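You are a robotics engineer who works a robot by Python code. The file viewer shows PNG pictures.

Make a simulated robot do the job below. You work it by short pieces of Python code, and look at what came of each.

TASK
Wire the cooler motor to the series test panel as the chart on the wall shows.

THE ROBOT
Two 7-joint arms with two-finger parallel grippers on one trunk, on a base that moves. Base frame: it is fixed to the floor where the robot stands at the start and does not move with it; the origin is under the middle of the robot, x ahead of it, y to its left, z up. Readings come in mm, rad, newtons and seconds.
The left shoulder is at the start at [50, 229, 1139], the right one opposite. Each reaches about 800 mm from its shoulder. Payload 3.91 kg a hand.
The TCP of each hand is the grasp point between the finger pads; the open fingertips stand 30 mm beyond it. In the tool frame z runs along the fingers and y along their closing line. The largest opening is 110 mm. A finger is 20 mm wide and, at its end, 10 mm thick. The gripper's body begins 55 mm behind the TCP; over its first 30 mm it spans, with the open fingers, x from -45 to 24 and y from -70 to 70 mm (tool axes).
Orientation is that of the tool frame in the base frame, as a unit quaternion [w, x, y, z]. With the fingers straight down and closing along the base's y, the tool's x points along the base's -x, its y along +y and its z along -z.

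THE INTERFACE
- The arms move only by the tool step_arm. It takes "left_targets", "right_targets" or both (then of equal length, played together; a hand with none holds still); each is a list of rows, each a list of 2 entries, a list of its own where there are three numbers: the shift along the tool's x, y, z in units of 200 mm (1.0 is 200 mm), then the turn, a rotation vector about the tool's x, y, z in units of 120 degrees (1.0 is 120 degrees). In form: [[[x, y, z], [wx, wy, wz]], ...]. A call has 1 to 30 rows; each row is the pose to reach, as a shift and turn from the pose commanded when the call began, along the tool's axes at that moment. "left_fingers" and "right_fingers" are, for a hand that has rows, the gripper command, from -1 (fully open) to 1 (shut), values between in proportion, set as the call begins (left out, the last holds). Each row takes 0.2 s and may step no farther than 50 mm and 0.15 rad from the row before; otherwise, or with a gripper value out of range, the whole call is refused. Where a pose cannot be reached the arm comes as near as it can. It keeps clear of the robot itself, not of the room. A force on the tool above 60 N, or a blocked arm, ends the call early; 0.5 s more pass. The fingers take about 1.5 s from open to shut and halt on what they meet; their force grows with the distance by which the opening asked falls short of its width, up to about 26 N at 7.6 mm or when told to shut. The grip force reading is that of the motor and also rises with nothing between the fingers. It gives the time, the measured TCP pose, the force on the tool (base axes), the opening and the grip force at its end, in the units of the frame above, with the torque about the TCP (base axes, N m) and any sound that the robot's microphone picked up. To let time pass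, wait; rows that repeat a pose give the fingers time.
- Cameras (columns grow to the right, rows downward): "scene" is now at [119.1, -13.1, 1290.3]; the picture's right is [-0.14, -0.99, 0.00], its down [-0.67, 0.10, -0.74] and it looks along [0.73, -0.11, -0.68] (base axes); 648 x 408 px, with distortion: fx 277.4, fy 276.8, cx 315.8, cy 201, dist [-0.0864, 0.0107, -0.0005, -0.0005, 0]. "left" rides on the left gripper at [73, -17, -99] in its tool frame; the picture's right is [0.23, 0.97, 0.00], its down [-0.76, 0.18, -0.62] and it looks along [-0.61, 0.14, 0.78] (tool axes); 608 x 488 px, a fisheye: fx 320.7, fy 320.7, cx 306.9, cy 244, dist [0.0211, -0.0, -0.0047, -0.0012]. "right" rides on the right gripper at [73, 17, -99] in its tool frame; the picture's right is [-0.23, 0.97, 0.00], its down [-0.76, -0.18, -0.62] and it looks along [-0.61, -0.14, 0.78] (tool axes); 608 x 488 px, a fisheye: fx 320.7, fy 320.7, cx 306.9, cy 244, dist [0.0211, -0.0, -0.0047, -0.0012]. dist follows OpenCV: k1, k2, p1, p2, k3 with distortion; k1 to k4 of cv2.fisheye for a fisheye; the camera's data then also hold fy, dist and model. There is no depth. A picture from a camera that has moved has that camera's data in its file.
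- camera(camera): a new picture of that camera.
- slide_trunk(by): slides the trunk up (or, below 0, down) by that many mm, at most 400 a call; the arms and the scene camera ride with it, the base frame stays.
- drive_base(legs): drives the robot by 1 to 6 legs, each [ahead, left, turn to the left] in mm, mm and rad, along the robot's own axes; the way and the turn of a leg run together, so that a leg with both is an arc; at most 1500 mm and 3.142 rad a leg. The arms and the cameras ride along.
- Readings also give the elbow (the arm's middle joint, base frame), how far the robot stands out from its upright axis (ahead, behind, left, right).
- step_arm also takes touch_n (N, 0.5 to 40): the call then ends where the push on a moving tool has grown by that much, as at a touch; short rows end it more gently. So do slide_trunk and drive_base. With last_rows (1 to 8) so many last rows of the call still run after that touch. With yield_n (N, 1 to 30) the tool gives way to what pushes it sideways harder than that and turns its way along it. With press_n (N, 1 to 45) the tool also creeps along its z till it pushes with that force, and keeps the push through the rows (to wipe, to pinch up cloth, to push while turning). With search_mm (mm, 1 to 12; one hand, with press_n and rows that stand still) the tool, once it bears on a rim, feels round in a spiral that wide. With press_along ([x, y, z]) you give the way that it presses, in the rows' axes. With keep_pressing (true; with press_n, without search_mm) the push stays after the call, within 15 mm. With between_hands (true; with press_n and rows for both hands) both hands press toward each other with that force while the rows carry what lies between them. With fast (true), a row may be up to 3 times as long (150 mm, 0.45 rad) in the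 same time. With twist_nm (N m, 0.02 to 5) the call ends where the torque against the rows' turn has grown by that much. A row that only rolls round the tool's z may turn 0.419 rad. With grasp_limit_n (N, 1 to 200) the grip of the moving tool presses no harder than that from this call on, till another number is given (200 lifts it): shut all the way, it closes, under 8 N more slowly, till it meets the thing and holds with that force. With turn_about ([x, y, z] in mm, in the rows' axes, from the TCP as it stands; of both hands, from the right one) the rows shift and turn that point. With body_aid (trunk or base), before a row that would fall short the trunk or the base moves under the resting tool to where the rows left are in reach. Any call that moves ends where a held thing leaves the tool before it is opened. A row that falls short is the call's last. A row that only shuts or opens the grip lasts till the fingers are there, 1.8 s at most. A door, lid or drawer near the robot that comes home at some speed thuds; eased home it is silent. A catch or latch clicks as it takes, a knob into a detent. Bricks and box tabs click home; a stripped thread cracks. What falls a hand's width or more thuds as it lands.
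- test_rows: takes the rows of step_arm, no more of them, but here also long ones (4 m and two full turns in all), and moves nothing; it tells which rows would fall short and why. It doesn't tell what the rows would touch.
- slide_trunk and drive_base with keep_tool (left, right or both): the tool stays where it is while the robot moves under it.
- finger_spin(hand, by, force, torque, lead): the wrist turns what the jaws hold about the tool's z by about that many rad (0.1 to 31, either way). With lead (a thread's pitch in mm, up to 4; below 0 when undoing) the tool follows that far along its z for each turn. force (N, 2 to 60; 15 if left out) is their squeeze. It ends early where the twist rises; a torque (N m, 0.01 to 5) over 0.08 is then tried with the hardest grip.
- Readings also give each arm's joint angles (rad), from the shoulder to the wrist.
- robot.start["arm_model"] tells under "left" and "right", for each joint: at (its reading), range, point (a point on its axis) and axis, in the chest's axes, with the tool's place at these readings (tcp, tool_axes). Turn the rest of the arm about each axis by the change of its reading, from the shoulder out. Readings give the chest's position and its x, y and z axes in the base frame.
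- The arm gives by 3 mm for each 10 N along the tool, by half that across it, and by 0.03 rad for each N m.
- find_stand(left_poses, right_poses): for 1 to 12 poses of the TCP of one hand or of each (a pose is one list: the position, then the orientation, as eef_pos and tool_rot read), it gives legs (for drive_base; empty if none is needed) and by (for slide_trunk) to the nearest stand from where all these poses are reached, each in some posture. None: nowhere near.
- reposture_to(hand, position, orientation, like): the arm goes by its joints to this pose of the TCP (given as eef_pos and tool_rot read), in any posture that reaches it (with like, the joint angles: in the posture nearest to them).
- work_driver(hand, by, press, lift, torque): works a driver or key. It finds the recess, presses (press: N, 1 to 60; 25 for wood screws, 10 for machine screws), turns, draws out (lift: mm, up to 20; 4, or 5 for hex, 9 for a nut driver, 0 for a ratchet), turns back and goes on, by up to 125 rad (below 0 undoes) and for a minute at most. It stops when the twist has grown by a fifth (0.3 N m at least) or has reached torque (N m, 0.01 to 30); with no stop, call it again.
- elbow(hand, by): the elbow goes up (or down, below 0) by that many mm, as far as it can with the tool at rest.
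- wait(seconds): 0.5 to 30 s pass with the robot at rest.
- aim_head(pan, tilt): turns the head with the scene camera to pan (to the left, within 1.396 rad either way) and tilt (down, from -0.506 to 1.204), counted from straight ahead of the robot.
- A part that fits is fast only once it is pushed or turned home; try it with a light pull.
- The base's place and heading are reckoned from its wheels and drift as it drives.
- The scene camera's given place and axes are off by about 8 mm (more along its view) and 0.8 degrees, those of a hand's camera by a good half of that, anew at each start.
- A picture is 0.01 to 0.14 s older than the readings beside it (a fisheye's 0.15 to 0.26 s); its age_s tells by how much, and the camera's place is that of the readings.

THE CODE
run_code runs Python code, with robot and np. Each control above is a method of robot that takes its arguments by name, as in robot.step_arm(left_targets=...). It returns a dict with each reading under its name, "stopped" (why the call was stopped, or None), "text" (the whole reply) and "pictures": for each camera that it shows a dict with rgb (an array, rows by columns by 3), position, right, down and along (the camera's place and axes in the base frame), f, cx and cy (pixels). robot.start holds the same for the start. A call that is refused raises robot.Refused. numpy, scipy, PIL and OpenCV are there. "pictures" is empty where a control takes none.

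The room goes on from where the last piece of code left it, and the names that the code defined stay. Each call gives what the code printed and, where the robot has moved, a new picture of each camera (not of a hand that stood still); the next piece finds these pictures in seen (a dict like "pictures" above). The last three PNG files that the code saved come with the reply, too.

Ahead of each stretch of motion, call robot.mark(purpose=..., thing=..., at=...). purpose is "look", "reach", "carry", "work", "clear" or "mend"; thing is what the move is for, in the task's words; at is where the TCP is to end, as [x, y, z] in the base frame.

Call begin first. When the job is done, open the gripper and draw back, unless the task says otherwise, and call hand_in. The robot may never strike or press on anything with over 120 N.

Request:
begin()

```text
The code runs in /workdir/runs/start0.
t: 0.0
left_eef_pos: [414.5, 44.7, 1176.2]
left_tool_rot: [-0.001, -0.001, 1.0, 0.0]
left_force: [0.4, 0.2, 0.2]
left_torque: [0.0, 0.01, 0.0]
left_opening: 110.1
left_gripper_force: 0.0
left_joint angles: [1.895, 0.307, -1.253, 1.531, -1.251, 1.983, -1.801]
left_elbow: [332.7, 304.5, 1241.1]
right_eef_pos: [346.2, -233.7, 1218.5]
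right_tool_rot: [0.0, 0.0, 1.0, 0.0]
right_force: [0.1, 0.0, -1.3]
right_torque: [0.02, -0.02, 0.0]
right_opening: 110.1
right_gripper_force: 0.0
right_joint angles: [-0.25, 2.395, 0.798, 1.843, 2.447, -1.665, 0.766]
right_elbow: [123.0, -427.8, 1365.2]
trunk travel left (down, up): [-359.0, 144.0]
robot x, y, heading: [1.3, -0.8, 0.001]
stands out: [459.0, 295.0, 371.0, 503.0]
chest position: [0.1, 0.3, 1138.8]
chest axes: [[1.0, 0.0, 0.0], [0.0, 1.0, 0.0], [0.0, 0.0, 1.0]]
head pan, tilt: [-0.145, 0.745]
at 0 s; pictures: scene, right, left
```

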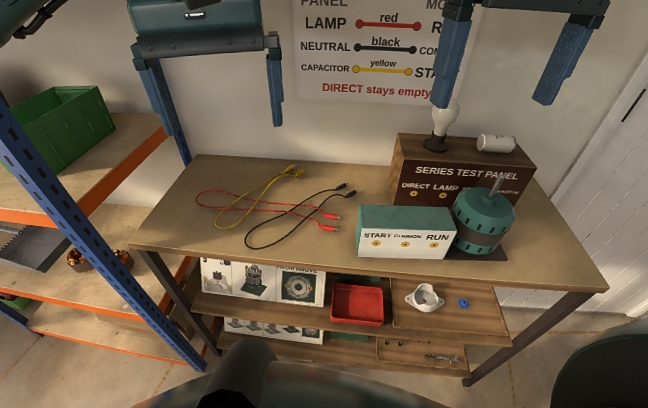

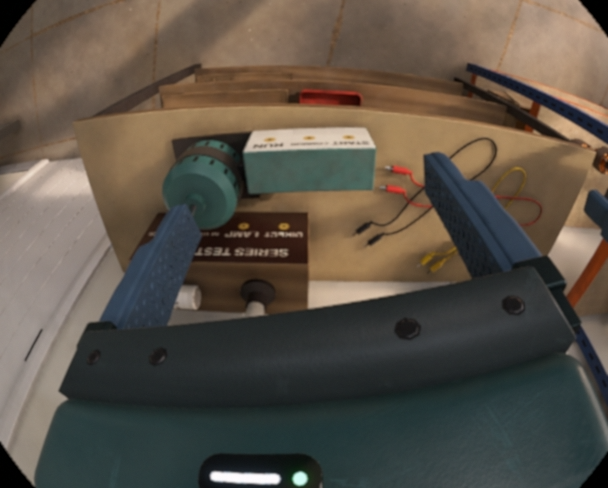

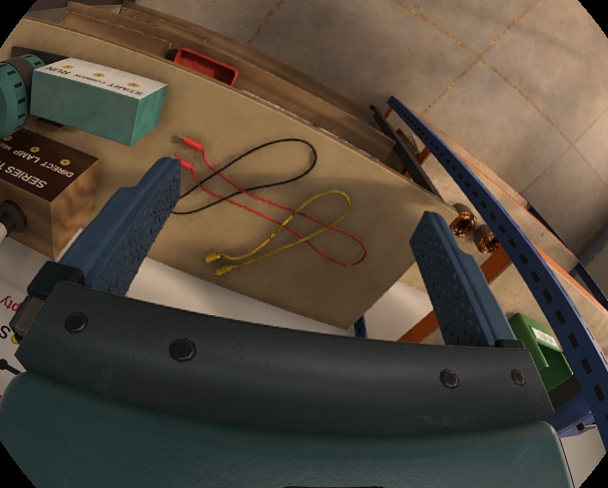

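```python
import cv2, json
from PIL import Image
print(robot.start.keys())
for k,v in robot.start['pictures'].items():
    print(k,{a:(b if a!='rgb' else b.shape) for a,b in v.items()})
print(robot.start['arm_model'])
def save(img,name,box=None,s=3):
    if box: img=img[box[1]:box[3],box[0]:box[2]]
    Image.fromarray(np.ascontiguousarray(img)).resize((int(img.shape[1]*s),int(img.shape[0]*s)),Image.BICUBIC).save(name)
P0=robot.start['pictures']
save(P0['scene']['rgb'],'a.png',(160,0,560,280),4)
save(P0['left']['rgb'],'b.png',(0,0,400,320),4)
save(P0['right']['rgb'],'c.png',(100,80,560,340),3.5)
```

```text
dict_keys(['stopped', 'text', 't', 'left_eef_pos', 'left_tool_rot', 'left_force', 'left_torque', 'left_opening', 'left_gripper_force', 'left_joint angles', 'left_elbow', 'right_eef_pos', 'right_tool_rot', 'right_force', 'right_torque', 'right_opening', 'right_gripper_force', 'right_joint angles', 'right_elbow', 'trunk travel left (down, up)', 'robot x, y, heading', 'stands out', 'chest position', 'chest axes', 'head pan, tilt', 'pictures', 'arm_model'])
scene {'position': array([ 119.1,  -13.1, 1290.3]), 'right': array([-0.1443, -0.9895,  0.    ]), 'down': array([-0.6707,  0.0978, -0.7353]), 'along': array([ 0.7276, -0.1061, -0.6778]), 'f': 277.4, 'cx': 315.8, 'cy': 201.0, 'fy': 276.8, 'dist': array([-0.0864,  0.0107, -0.0005, -0.0005,  0.    ]), 'model': 'radial', 'age_s': 0.04, 'rgb': (408, 648, 3)}
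right {'position': array([ 271.7, -216. , 1318.9]), 'right': array([2.302e-01, 9.732e-01, 3.000e-04]), 'down': array([ 0.7607, -0.1801,  0.6237]), 'along': array([ 0.607 , -0.1434, -0.7817]), 'f': 320.7, 'cx': 306.9, 'cy': 244.0, 'fy': 320.7, 'dist': array([ 0.0211, -0.    , -0.0047, -0.0012]), 'model': 'fisheye', 'age_s': 0.221, 'rgb': (488, 608, 3)}
left {'position': array([ 342.7,   26.6, 1274.5]), 'right': array([-2.263e-01,  9.741e-01,  9.000e-04]), 'down': array([0.7627, 0.1767, 0.6221]), 'along': array([ 0.6059,  0.1414, -0.7828]), 'f': 320.7, 'cx': 306.9, 'cy': 244.0, 'fy': 320.7, 'dist': array([ 0.0211, -0.    , -0.0047, -0.0012]), 'model': 'fisheye', 'age_s': 0.199, 'rgb': (488, 608, 3)}
{'left': {'at': [1.8949, 0.30735, -1.25262, 1.53048, -1.25158, 1.982, -1.80101], 'range': [[-1.15192, 2.96706], [-0.40143, 2.56563], [-2.56563, 2.56563], [0.03491, 2.51327], [-2.86234, 2.86234], [-2.00713, 2.00713], [-3.00197, 3.00197]], 'point': [[50.0, 164.6, 0.0], [50.0, 229.0, 0.0], [134.0, 257.1, 28.2], [333.6, 304.7, 101.8], [371.5, 225.8, 146.0], [414.2, 43.7, 227.6], [414.2, 43.7, 172.6]], 'axis': [[0.0, -1.0, 0.0], [-0.3184, 0.0, 0.9479], [-0.9035, -0.3025, -0.3035], [0.3921, -0.2982, -0.8702], [-0.2091, 0.8924, -0.4], [0.9736, 0.2281, 0.0], [-0.0001, 0.0003, 1.0]], 'slides': [False, False, False, False, False, False, False], 'tcp': [414.2, 43.7, 37.6], 'tool_axes': [[-1.0, 0.0, -0.0001], [0.0, 1.0, -0.0003], [0.0001, -0.0003, -1.0]]}, 'right': {'at': [-0.25045, 2.39529, 0.79709, 1.84377, 2.44695, -1.66487, 0.76568], 'range': [[-1.15192, 2.96706], [-0.40143, 2.56563], [-2.56563, 2.56563], [0.03491, 2.51327], [-2.86234, 2.86234], [-2.00713, 2.00713], [-3.00197, 3.00197]], 'point': [[50.0, -164.6, 0.0], [50.0, -229.0, 0.0], [66.9, -292.1, 66.2], [122.4, -428.9, 226.5], [199.2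, -373.1, 250.8], [345.8, -232.5, 270.1], [345.8, -232.5, 215.1]], 'axis': [[0.0, -1.0, 0.0], [-0.9688, 0.0, 0.2478], [0.182, -0.6789, 0.7113], [-0.5755, 0.5131, 0.6369], [0.7187, 0.6889, 0.0945], [0.6919, -0.722, 0.0005], [0.0007, 0.0, -1.0]], 'slides': [False, False, False, False, False, False, False], 'tcp': [345.9, -232.5, 80.1], 'tool_axes': [[-1.0, 0.0016, -0.0007], [0.0016, 1.0, 0.0], [0.0007, 0.0, -1.0]]}}
at 0 s; pictures: a.png, b.png, c.png
```

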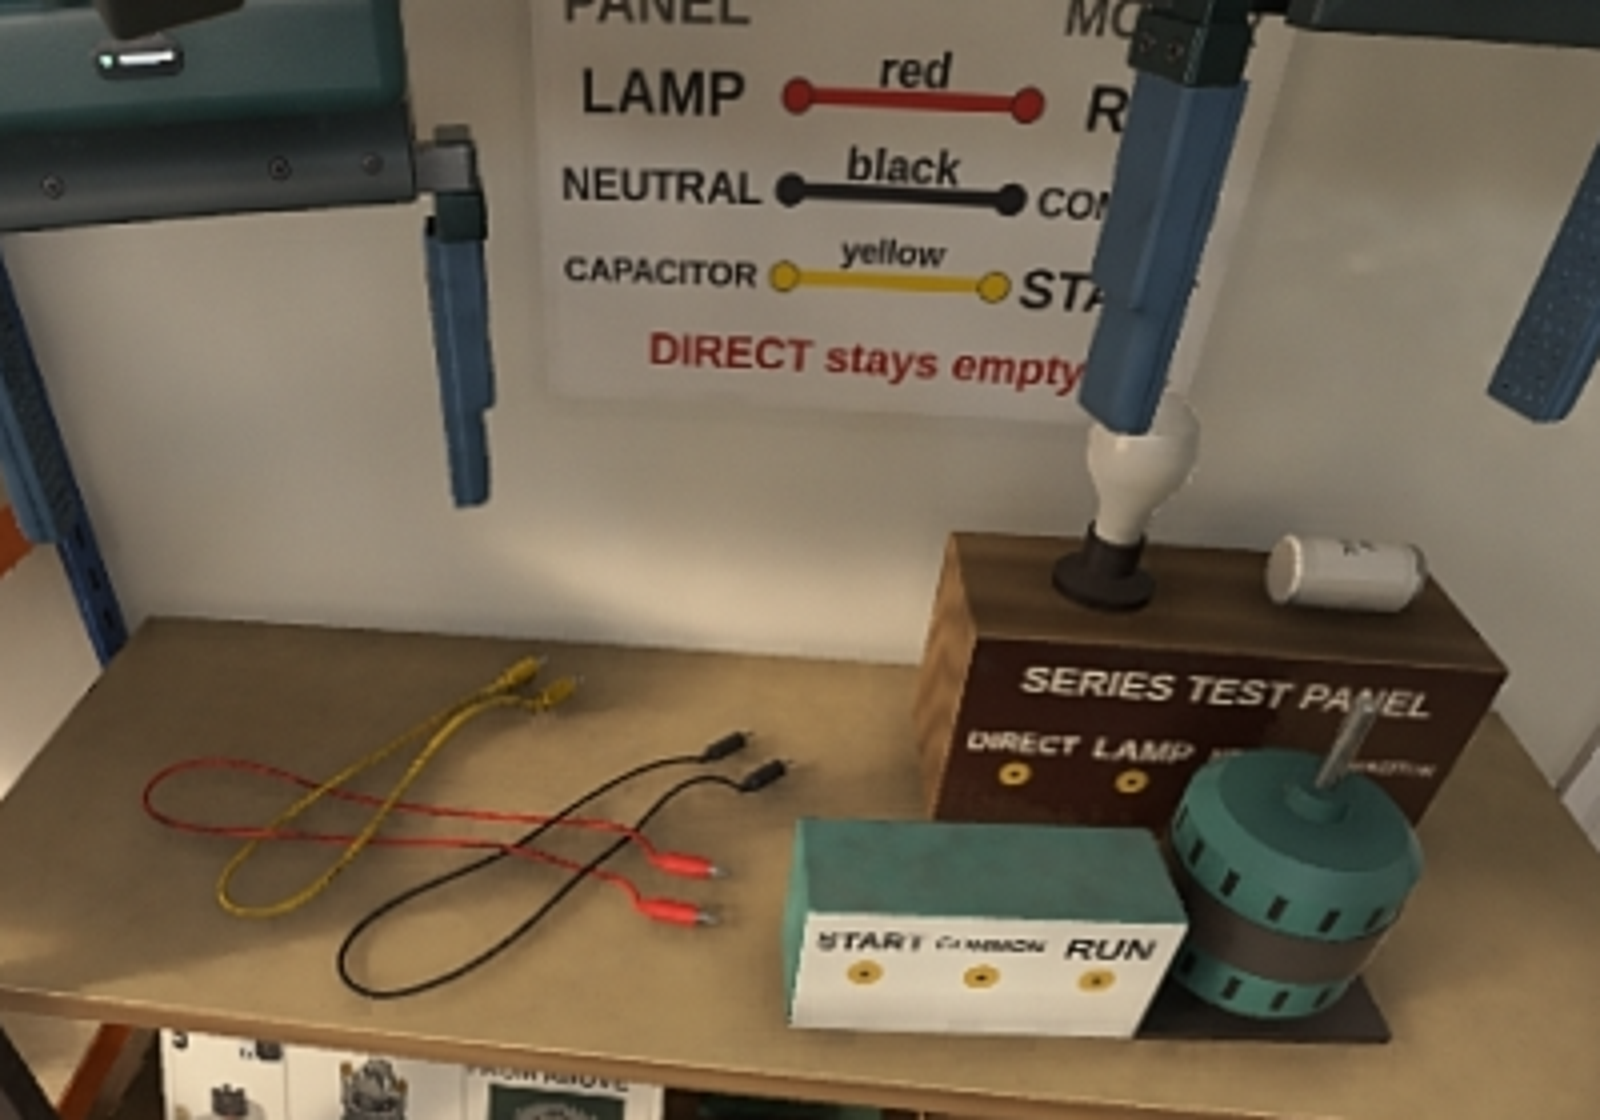

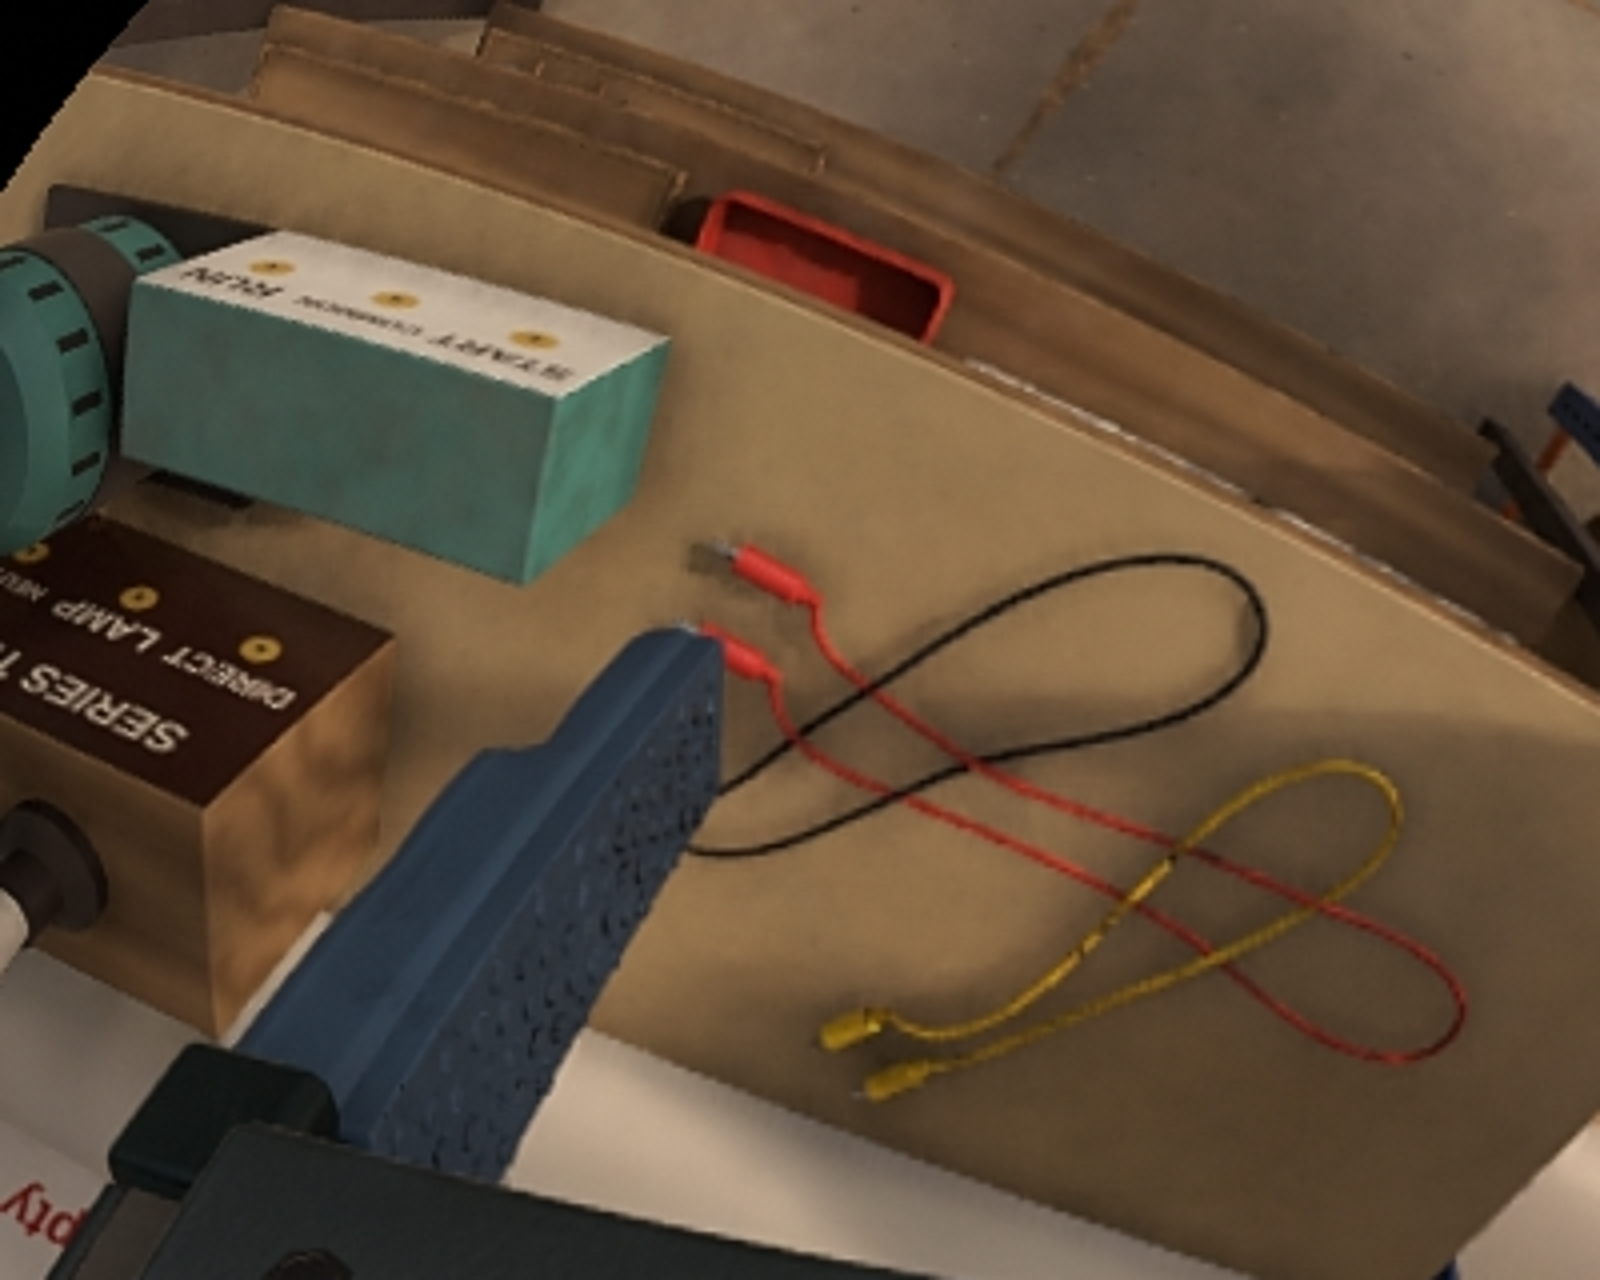

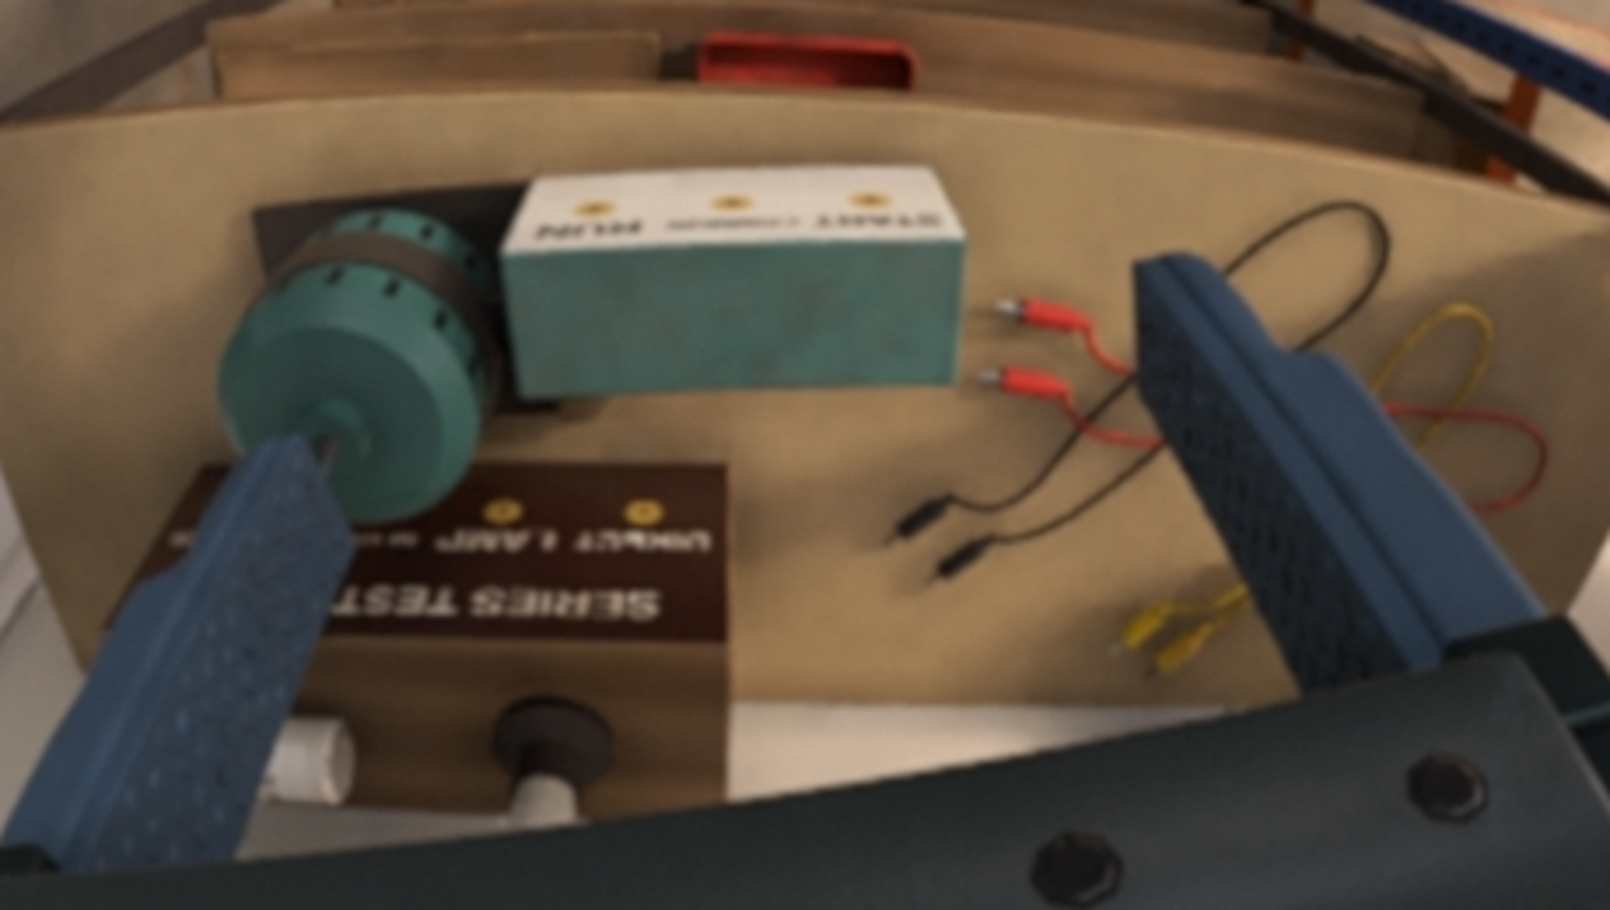

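```python
from scipy.spatial.transform import Rotation as Rot
from scipy.optimize import least_squares
np.set_printoptions(precision=2,suppress=True,linewidth=150)
def KM(p): return np.array([[p['f'],0,p['cx']],[0,p['fy'],p['cy']],[0,0,1.]])
def CR(p): return np.array([p['right'],p['down'],p['along']]).T
def ray(p,uv):
    a=np.array(uv,float).reshape(1,1,2)
    if p['model']=='fisheye': n=cv2.fisheye.undistortPoints(a,KM(p),np.array(p['dist']).reshape(4,1))
    else: n=cv2.undistortPointsIter(a,KM(p),np.array(p['dist']),None,None,(3,100,1e-9))
    d=CR(p)@np.array([n[0,0,0],n[0,0,1],1.]); return np.array(p['position'],float),d/np.linalg.norm(d)
def proj(p,X):
    X=np.atleast_2d(np.array(X,float)); c=(X-p['position'])@np.linalg.inv(CR(p)).T
    if p['model']=='fisheye':
        r=np.hypot(c[:,0],c[:,1])+1e-12; th=np.arctan2(r,c[:,2]); k=p['dist']
        td=th*(1+k[0]*th**2+k[1]*th**4+k[2]*th**6+k[3]*th**8)
        uv=np.stack([p['f']*td*c[:,0]/r+p['cx'],p['fy']*td*c[:,1]/r+p['cy']],1)
    else:
        uv=cv2.projectPoints(c.reshape(-1,1,3),np.zeros(3),np.zeros(3),KM(p),np.array(p['dist']))[0].reshape(-1,2)
    return uv if len(uv)>1 else uv[0]
def tri(obs):
    A=np.zeros((3,3));b=np.zeros(3)
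    for p,uv in obs:
        o,d=ray(p,uv);M=np.eye(3)-np.outer(d,d);A+=M;b+=M@o
    X=np.linalg.solve(A,b)
    return X,[np.round(proj(p,X)-uv,1).tolist() for p,uv in obs]
def onz(p,uv,z):
    o,d=ray(p,uv);return o+d*(z-o[2])/d[2]
S,L,R=P0['scene'],P0['left'],P0['right']
fa=lambda x,y:(160+(x+.5)/4-.5,(y+.5)/4-.5)
fb=lambda x,y:((x+.5)/4-.5,(y+.5)/4-.5)
fc=lambda x,y:(100+(x+.5)/3.5-.5,80+(y+.5)/3.5-.5)
pts={'START':[(864,972),(533,340),(870,200)],'COMMON':[(981,977),(394,300),(732,203)],'RUN':[(1096,980),(272,267),(594,208)],
'DIRECT':[(1015,774),(259,649),(644,512)],'LAMP':[(1132,781),(138,598),(503,512)],
'box_tfl':[(808,912),(556,397),(966,237)],'box_tfr':[(1187,926),(133,281),(502,252)],'box_tbl':[(800,817),(525,585),(955,383)],'box_tbr':[(1150,829),(122,455),(522,398)],
'box_bfl':[(789,1025),(670,339),(930,167)],'box_bfr':[(1135,1037),(281,232),(536,178)],
'pan_tfl':[(975,637),(204,808),(727,641)],'pan_tbl':[(952,533),(217,1038),None],'pan_bfl':[None,(394,633),(727,464)],
'red1':[(672,911),(770,575),(1052,316)],'red2':[(682,866),None,(1032,382)],'blk1':[(765,776),None,(922,517)],'blk2':[(727,746),None,(962,558)],'yel1':[(557,692),(850,1030),(1147,627)],'yel2':[(520,673),(893,1082),(1180,652)],
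}
for k,v in pts.items():
    obs=[(p,f(*u)) for p,f,u in zip((S,L,R),(fa,fb,fc),v) if u]
    print(k,*tri(obs))
```

```text
START [ 449.37 -190.1   850.88] [[3.2, -0.0], [3.0, -0.7], [1.9, 1.5]]
COMMON [ 437.42 -248.9   851.08] [[3.5, -0.3], [3.1, -0.7], [2.1, 1.2]]
RUN [ 425.56 -307.24  851.11] [[3.8, -0.1], [2.6, -0.6], [2.5, 1.3]]
DIRECT [ 588.4  -331.15  849.29] [[2.9, -0.9], [2.9, -1.0], [1.4, 0.7]]
LAMP [ 570.63 -401.73  849.84] [[3.1, -0.8], [2.6, -0.8], [1.8, 0.6]]
box_tfl [ 455.58 -157.06  895.94] [[3.4, -0.4], [3.8, -1.0], [1.7, 1.4]]
box_tfr [ 420.08 -340.14  894.33] [[4.5, -0.6], [3.2, -0.9], [2.9, 1.3]]
box_tbl [ 523.18 -170.48  893.96] [[2.7, -0.5], [3.3, -1.1], [1.3, 1.2]]
box_tbr [ 487.34 -354.73  893.75] [[3.7, -0.6], [2.8, -0.8], [2.3, 1.0]]
box_bfl [ 456.27 -156.89  803.01] [[2.6, 0.1], [2.5, -0.7], [1.5, 1.4]]
box_bfr [ 419.03 -340.49  803.77] [[2.8, -0.2], [2.2, -1.1], [1.7, 1.5]]
pan_tfl [ 600.61 -289.5   946.07] [[3.7, -1.1], [3.7, -1.4], [2.2, 0.9]]
pan_tbl [ 709.31 -311.48  954.38] [[1.6, -2.5], [3.2, -2.6]]
pan_bfl [ 596.94 -291.8   806.15] [[0.3, -1.0], [0.1, 0.9]]
red1 [ 545.09 -107.46  806.65] [[1.8, -0.5], [2.7, -1.1], [0.5, 1.0]]
red2 [ 588.45 -118.77  794.99] [[0.5, 0.6], [0.7, 0.7]]
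blk1 [ 665.29 -190.25  794.02] [[0.4, 0.5], [0.6, 0.6]]
blk2 [ 699.07 -170.65  795.65] [[0.3, 0.3], [0.4, 0.4]]
yel1 [773.52 -60.2  806.14] [[0.5, -1.5], [2.2, -2.1], [-0.7, 0.4]]
yel2 [804.11 -36.03 804.55] [[0.8, -1.7], [2.6, -2.3], [-0.6, 0.6]]
at 0 s; pictures: none, as the robot has not moved
```

```python
robot.mark(purpose="look",thing="chart on the wall",at=[414.5,44.7,1176.2])
r=robot.aim_head(pan=-0.25,tilt=0.25)
print(r['text'])
S1=robot.camera(camera='scene')
print(S1.keys())
save(S1['pictures']['scene']['rgb'],'a.png',None,2.5)
```

```text
t: 1.3
left_eef_pos: [414.5, 44.7, 1176.2]
left_tool_rot: [-0.001, -0.001, 1.0, 0.0]
left_force: [-0.5, -0.3, -0.3]
left_torque: [0.02, -0.02, -0.02]
left_opening: 110.1
left_gripper_force: 0.0
left_joint angles: [1.895, 0.307, -1.253, 1.531, -1.251, 1.983, -1.801]
left_elbow: [332.7, 304.5, 1241.1]
right_eef_pos: [346.2, -233.7, 1218.5]
right_tool_rot: [0.0, 0.0, 1.0, 0.0]
right_force: [0.4, -0.5, -0.4]
right_torque: [0.01, 0.0, -0.01]
right_opening: 110.1
right_gripper_force: 0.0
right_joint angles: [-0.251, 2.395, 0.798, 1.843, 2.447, -1.665, 0.766]
right_elbow: [123.0, -427.8, 1365.2]
trunk travel left (down, up): [-359.0, 144.0]
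robot x, y, heading: [1.3, -0.8, 0.001]
stands out: [459.0, 295.0, 371.0, 503.0]
chest position: [0.1, 0.3, 1138.8]
chest axes: [[1.0, 0.0, 0.0], [0.0, 1.0, 0.0], [0.0, 0.0, 1.0]]
head pan, tilt: [-0.25, 0.251]
dict_keys(['stopped', 'text', 'taken', 'pictures'])
at 1 s; pictures: scene, a.png
```

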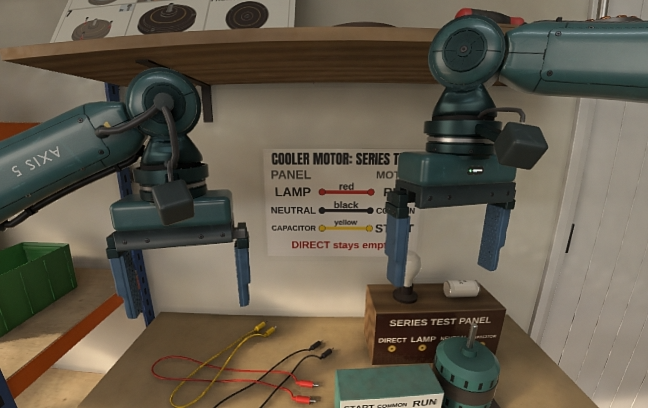

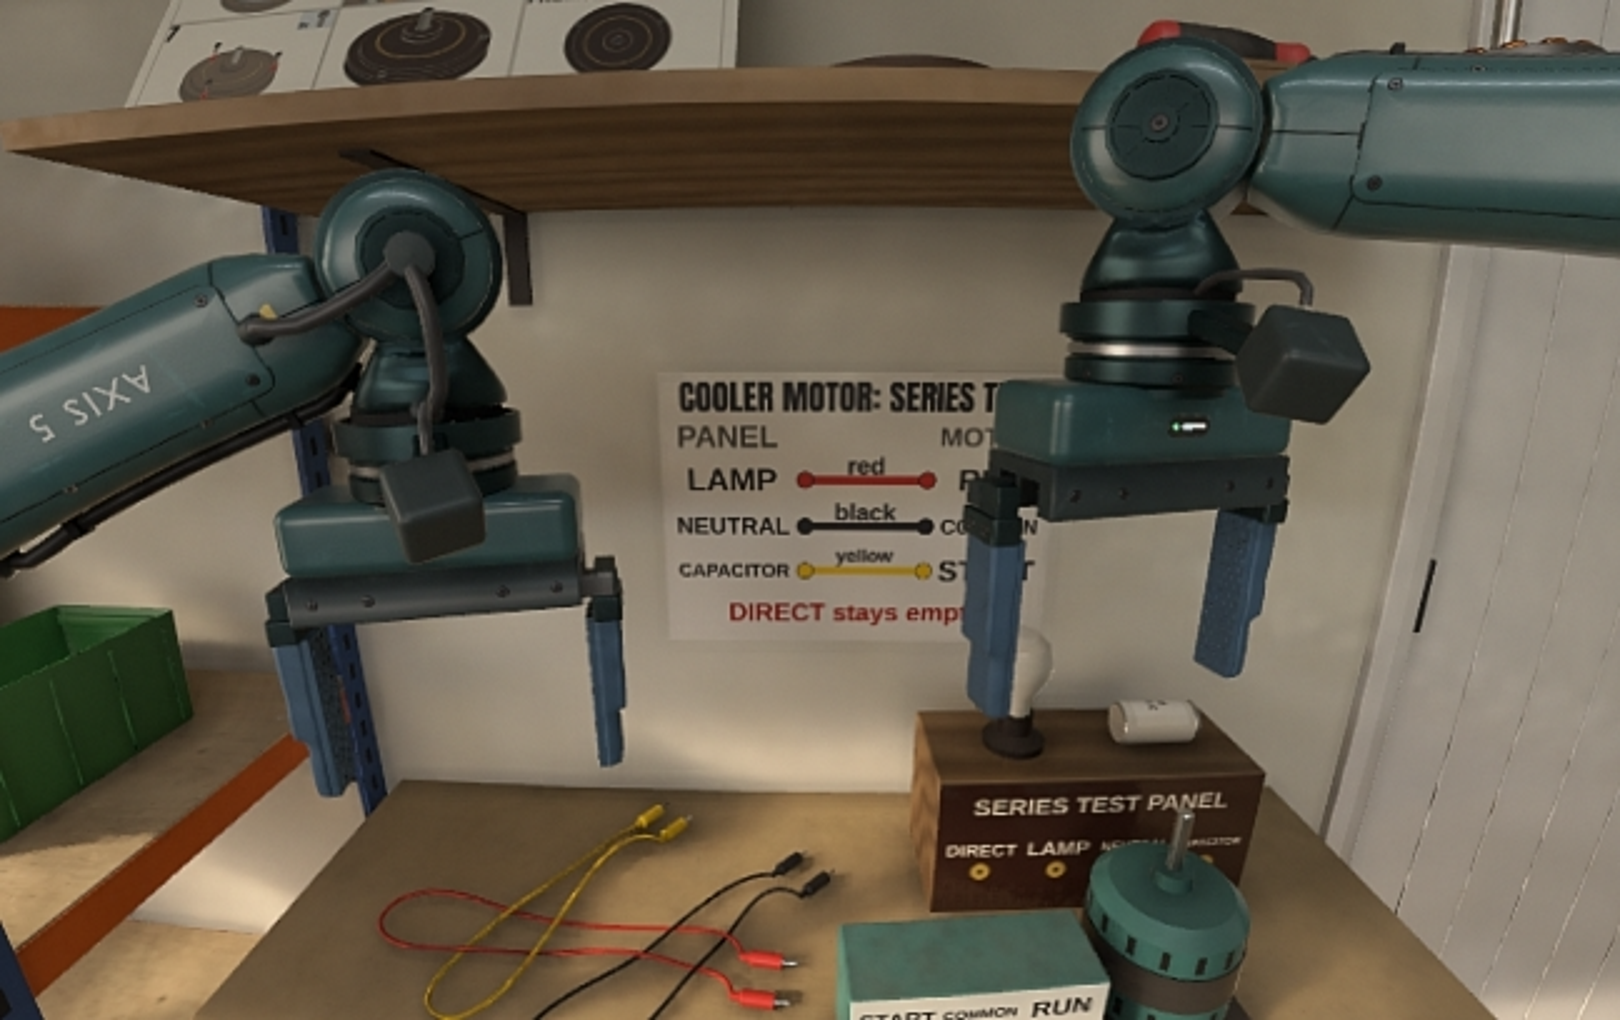

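```python
S1=S1['pictures']['scene']
print({a:b for a,b in S1.items() if a!='rgb'})
def avg(cam,n=6):
    ps=[robot.camera(camera=cam)['pictures'][cam] for i in range(n)]
    p=dict(ps[-1]); p['rgb']=np.mean([q['rgb'].astype(float) for q in ps],0).round().astype(np.uint8); return p
L=avg('left');R=avg('right');S1=avg('scene')
print(np.abs(L['rgb'].astype(int)-P0['left']['rgb']).mean())
def zoom(p,name,box,s=8,grid=10,marks=None,gain=1.0):
    img=p['rgb'][box[1]:box[3],box[0]:box[2]].astype(float)*gain
    img=cv2.resize(np.clip(img,0,255).astype(np.uint8),None,fx=s,fy=s,interpolation=cv2.INTER_CUBIC)
    if grid:
        for x in range(-(-box[0]//grid)*grid,box[2],grid):
            X=int((x-box[0]+.5)*s); cv2.line(img,(X,0),(X,8),(0,255,255),1); cv2.putText(img,str(x),(X-14,22),0,.42,(0,255,255),1)
            for y in range(-(-box[1]//grid)*grid,box[3],grid):
                cv2.circle(img,(X,int((y-box[1]+.5)*s)),1,(0,255,255),-1)
        for y in range(-(-box[1]//grid)*grid,box[3],grid):
            Y=int((y-box[1]+.5)*s); cv2.line(img,(0,Y),(8,Y),(0,255,255),1); cv2.putText(img,str(y),(10,Y+4),0,.42,(0,255,255),1)
    if marks is not None:
        for m in np.atleast_2d(marks):
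            cv2.drawMarker(img,(int(round((m[0]-box[0]+.5)*s)),int(round((m[1]-box[1]+.5)*s))),(0,255,0),cv2.MARKER_CROSS,9,1)
    if name: Image.fromarray(img).save(name)
    return img
zoom(L,'a.png',(160,120,380,290),7,gain=1.4)
zoom(S,'b.png',(380,90,560,280),7,gain=1.4)
zoom(R,'c.png',(110,110,330,330),6,gain=1.3)
```

```text
{'position': array([ 129.6,  -25.6, 1339.2]), 'right': array([-0.25, -0.97,  0.  ]), 'down': array([-0.24,  0.06, -0.97]), 'along': array([ 0.94, -0.24, -0.25]), 'f': 277.4, 'cx': 315.8, 'cy': 201.0, 'fy': 276.8, 'dist': array([-0.09,  0.01, -0.  , -0.  ,  0.  ]), 'model': 'radial', 'age_s': 0.037}
5.1123038449094045
at 1 s; pictures: a.png, b.png, c.png
```

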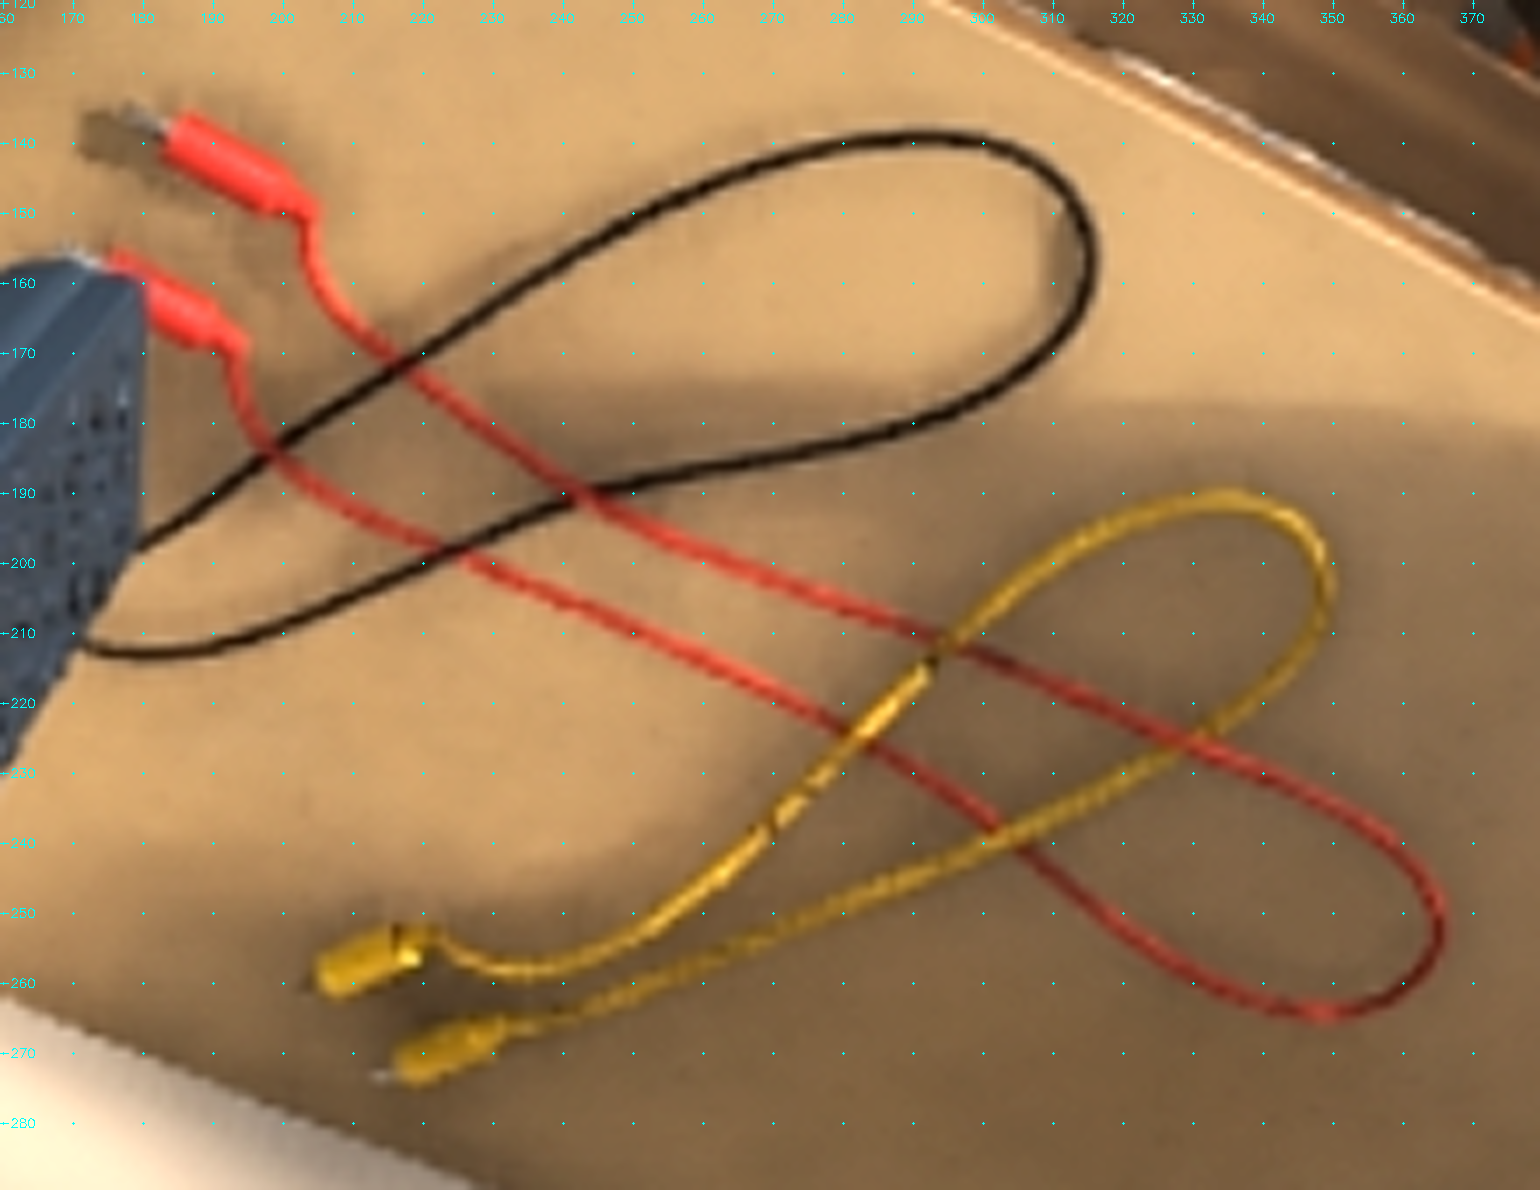

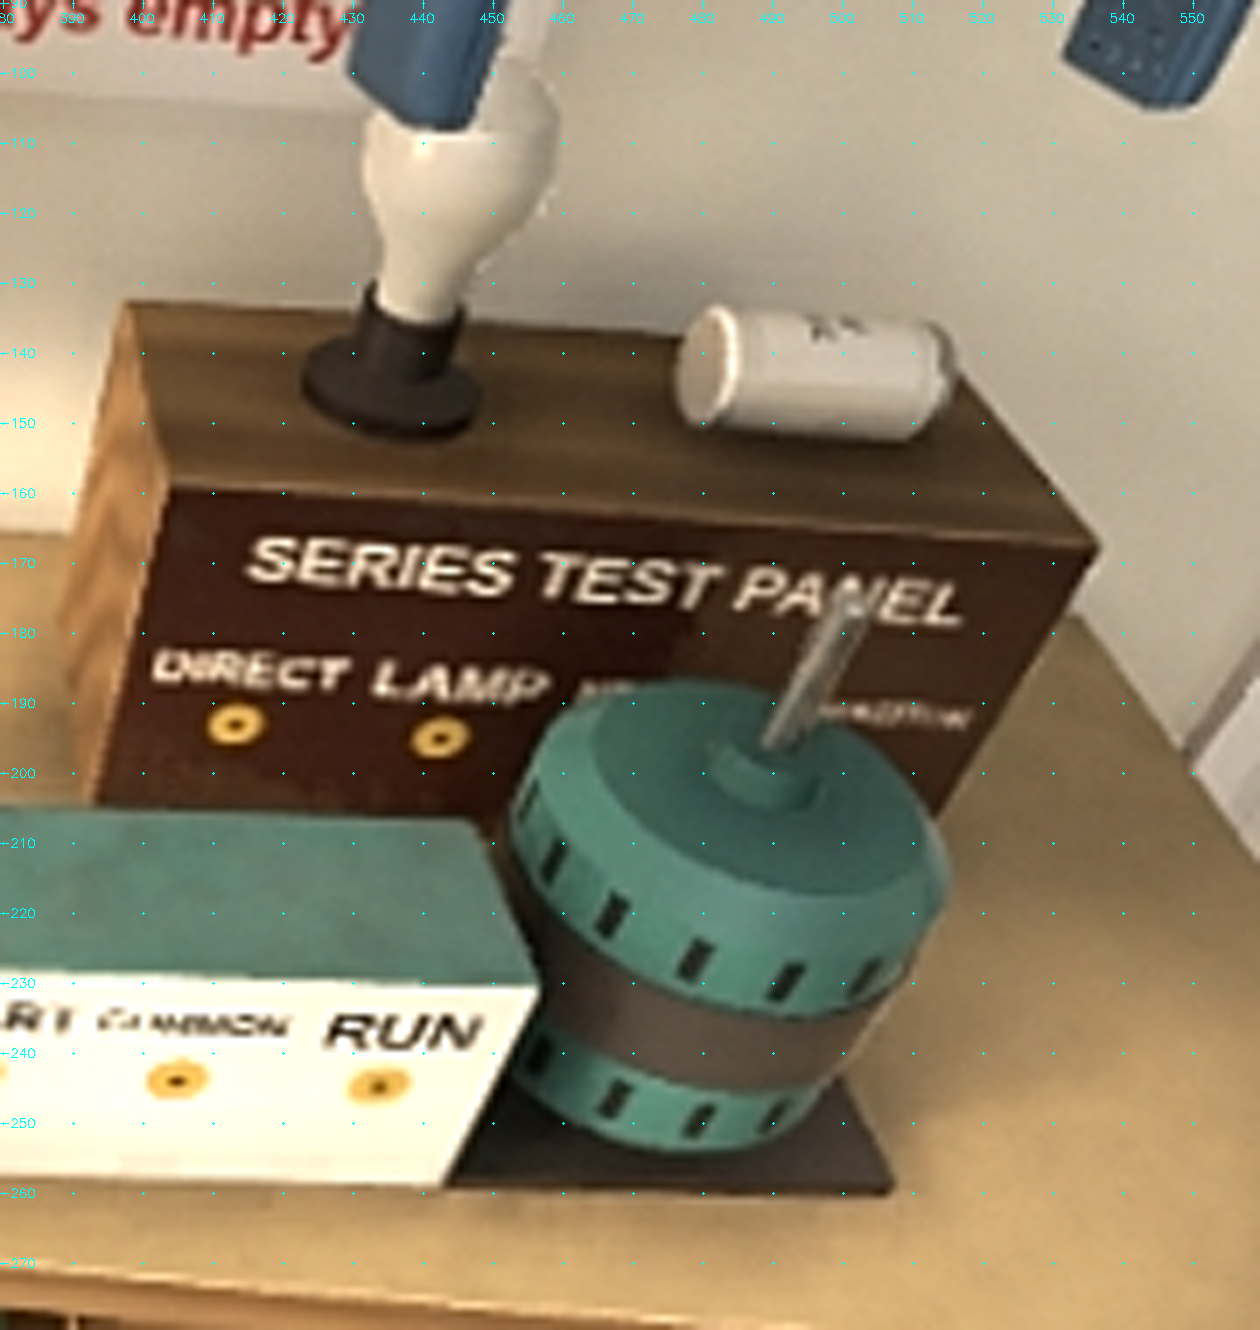

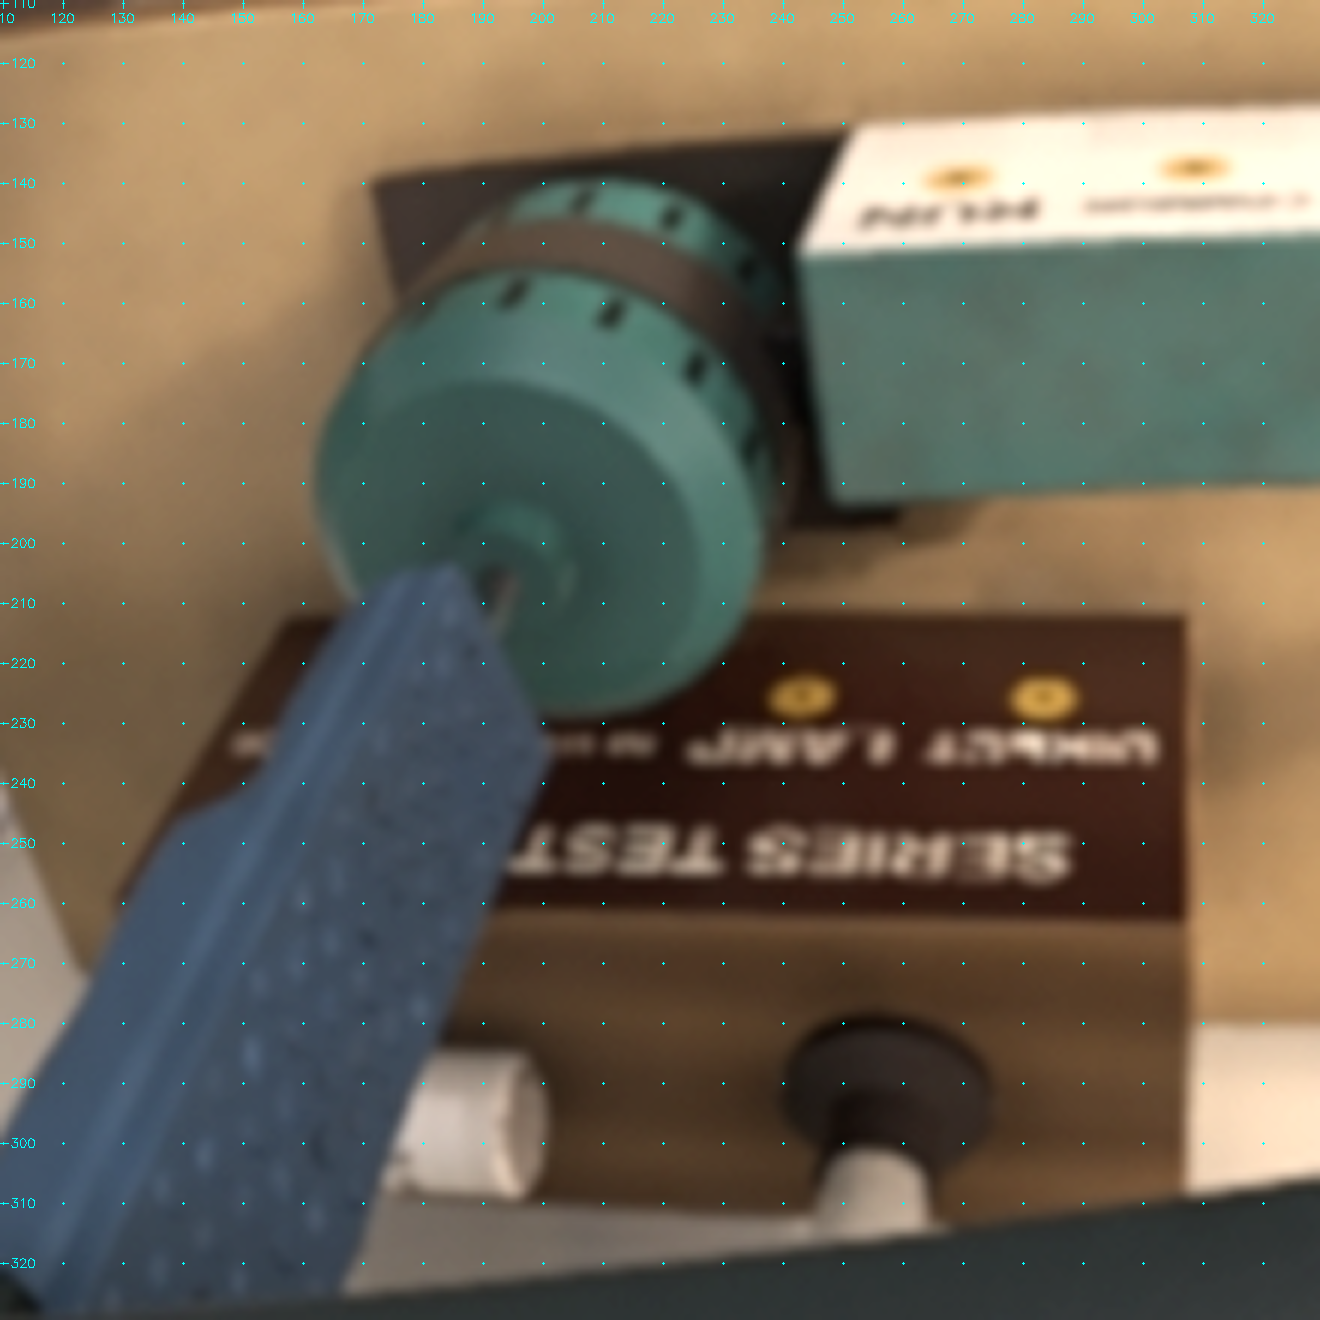

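```python
def corr(p,c):
    q=dict(p); M=CR(p); U,_,Vt=np.linalg.svd(M); M=U@Vt
    q['position']=np.array(p['position'])+M@c[:3]; M=M@Rot.from_rotvec(c[3:]).as_matrix()
    q['right'],q['down'],q['along']=M.T; return q
f1=lambda x,y:((x+.5)/2.5-.5,(y+.5)/2.5-.5)
O={k:{c:f(*u) for c,f,u in zip(('S','L','R'),(fa,fb,fc),v) if u} for k,v in pts.items()}
O['DIRECT']['S1']=f1(979,871);O['LAMP']['S1']=f1(1055,869);O['pan_tfl']['S1']=f1(940,785);O['pan_tbl']['S1']=f1(917,712);O['pan_bfl']['S1']=f1(930,912)
O['plate_fr']={'S':(507.3,258.8),'R':(171.3,139.3),'L':fb(48,185)}
O['pan_tfr']={'S':(536.5,167.5),'S1':f1(1265,773),'R':(128,259.5)}
O['shaft0']={'S':(490.5,195.5),'R':(193,205.5),'S1':f1(1176,868)}
O['tab_fl']={'S':(127,245),'L':(455,208),'R':(596,152)}
cams={'S':(S,0),'S1':(S1,0),'L':(L,1),'R':(R,2)}
names=[k for k in O if k!='tab_fl']
X0=np.array([tri([(cams[c][0],u) for c,u in O[k].items()])[0] for k in names])
sig=np.array([[5,5,7,.009,.009,.009],[3,3,4,.005,.005,.005],[3,3,4,.005,.005,.005]])
def res(x):
    C=x[:18].reshape(3,6);X=x[18:].reshape(-1,3)
    cc={c:corr(p,C[i]) for c,(p,i) in cams.items()}
    r=[(C/sig).ravel()]
    for k,Xk in zip(names,X):
        for c,u in O[k].items(): r.append((proj(cc[c],Xk)-u)/0.4)
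    Z=dict(zip(names,X))
    for grp in (['START','COMMON','RUN'],['DIRECT','LAMP'],['box_tfl','box_tfr','box_tbl','box_tbr'],['red1','red2','blk1','blk2','yel1','yel2'],['pan_tfl','pan_tbl','pan_tfr']):
        z=np.array([Z[g][2] for g in grp]); r.append((z-z.mean())/0.5)
    r.append((Z['box_tfl']-Z['box_bfl'])[:2]/.5);r.append((Z['box_tfr']-Z['box_bfr'])[:2]/.5);r.append((Z['pan_tfl']-Z['pan_bfl'])[:2]/.5)
    return np.concatenate(r)
sol=least_squares(res,np.r_[np.zeros(18),X0.ravel()],loss='soft_l1',x_scale='jac')
C=sol.x[:18].reshape(3,6);print(np.c_[C[:,:3],np.degrees(C[:,3:])],sol.cost)
W=dict(zip(names,sol.x[18:].reshape(-1,3)))
cc={c:corr(p,C[i]) for c,(p,i) in cams.items()}
for k in names: print(k,W[k],[np.round(proj(cc[c],W[k])-u,1).tolist() for c,u in O[k].items()])
zt=W['pan_bfl'][2]
for n,u in {'fl':(127,245),'fr':(609,288),'bl':(197,154),'br':(533.5,178)}.items(): print(n,onz(cc['S'],u,zt))
for u in [(73,121),(300,105),(596,152)]: print(onz(cc['R'],u,zt))
```

```text
[[10.51  2.32 -9.36  0.67 -0.32  0.03]
 [ 0.28 -1.89  1.98  0.21 -0.03 -0.2 ]
 [ 3.02  1.33  2.54 -0.11 -0.07 -0.07]] 21.11569213589734
START [ 447.67 -191.39  857.01] [[0.1, 0.1], [-0.0, 0.1], [0.1, -0.0]]
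COMMON [ 436.   -249.69  857.04] [[0.0, -0.2], [0.1, 0.1], [-0.1, -0.2]]
RUN [ 424.21 -307.48  856.97] [[0.0, 0.1], [-0.1, 0.1], [0.1, -0.1]]
DIRECT [ 584.2  -329.61  857.87] [[-0.1, -0.1], [-0.0, 0.0], [-0.0, 0.0], [0.1, 0.2]]
LAMP [ 566.95 -399.61  857.82] [[-0.1, 0.0], [-0.1, 0.1], [0.0, -0.1], [0.0, -0.0]]
box_tfl [ 454.25 -158.72  900.7 ] [[0.0, -0.0], [0.6, 0.1], [-0.2, 0.0]]
box_tfr [ 418.5  -339.91  900.42] [[0.2, -0.5], [0.0, -0.3], [0.0, -0.1]]
box_tbl [ 520.17 -171.56  900.55] [[-0.2, 0.2], [-0.1, 0.0], [-0.0, 0.1]]
box_tbr [ 484.88 -353.75  900.42] [[-0.3, -0.1], [-0.3, -0.0], [-0.0, -0.1]]
box_bfl [ 454.34 -158.51  810.01] [[0.0, 0.2], [-0.2, 0.1], [0.0, -0.1]]
box_bfr [ 418.29 -339.99  809.94] [[-0.9, -0.1], [0.1, -0.2], [-0.2, 0.4]]
pan_tfl [ 595.72 -288.77  953.31] [[0.4, 0.1], [-0.1, -0.2], [0.3, 0.4], [0.2, -0.0]]
pan_tbl [ 715.18 -319.48  953.4 ] [[-0.1, -0.2], [0.1, -0.0], [0.2, 0.1]]
pan_bfl [ 595.61 -288.95  809.85] [[0.1, 0.5], [0.2, -0.3], [0.3, -0.1]]
red1 [ 540.61 -109.04  816.9 ] [[-0.2, -0.2], [-0.2, -0.0], [0.1, -0.1]]
red2 [ 576.62 -122.53  816.92] [[0.3, -0.3], [0.2, -0.1]]
blk1 [ 649.93 -191.09  817.04] [[-0.0, 0.1], [-0.0, 0.1]]
blk2 [ 683.99 -172.16  817.08] [[-0.2, 0.3], [-0.1, 0.1]]
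yel1 [764.85 -61.88 817.09] [[-0.6, -0.0], [0.0, -0.0], [-0.5, -0.0]]
yel2 [793.32 -38.43 817.07] [[-0.1, -0.2], [0.2, -0.3], [-0.3, 0.2]]
plate_fr [ 388.87 -479.22  817.27] [[0.2, -0.0], [0.1, 0.0], [0.1, 0.0]]
pan_tfr [ 522.76 -583.7   953.46] [[0.2, 0.5], [-0.1, 0.1], [0.1, 0.3]]
shaft0 [ 461.85 -425.71  941.85] [[0.3, 0.3], [-0.1, -0.1], [-0.9, -0.3]]
fl [555.07 357.15 809.85]
fr [ 282.74 -665.75  809.85]
bl [929.85 259.46 809.85]
br [ 650.01 -767.9   809.85]
[ 283.41 -666.27  809.85]
[ 395.08 -253.99  809.85]
[565.16 362.76 809.85]
at 1 s; pictures: none, as the robot has not moved
```

```python
print(onz(cc['L'],fb(245,508),817),onz(cc['R'],(259,197),817))
def circ(c,r,z,n=24): a=np.linspace(0,2*np.pi,n,endpoint=False); return np.c_[c[0]+r*np.cos(a),c[1]+r*np.sin(a),np.full(n,z)]
m=W['shaft0']
M=np.r_[circ(m,58,915),circ(m,45,930),[[m[0],m[1],z] for z in (942,960,980,1000)]]
zoom(cc['L'],'a.png',(0,30,180,270),5,marks=proj(cc['L'],M),gain=1.6)
zoom(cc['S'],'b.png',(380,150,560,280),7,marks=proj(cc['S'],M),gain=1.4)
zoom(cc['R'],'c.png',(130,110,330,270),6,marks=proj(cc['R'],M),gain=1.3)
```

```text
[ 538.76 -362.42  817.  ] [ 538.97 -366.06  817.  ]
at 1 s; pictures: a.png, b.png, c.png
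```

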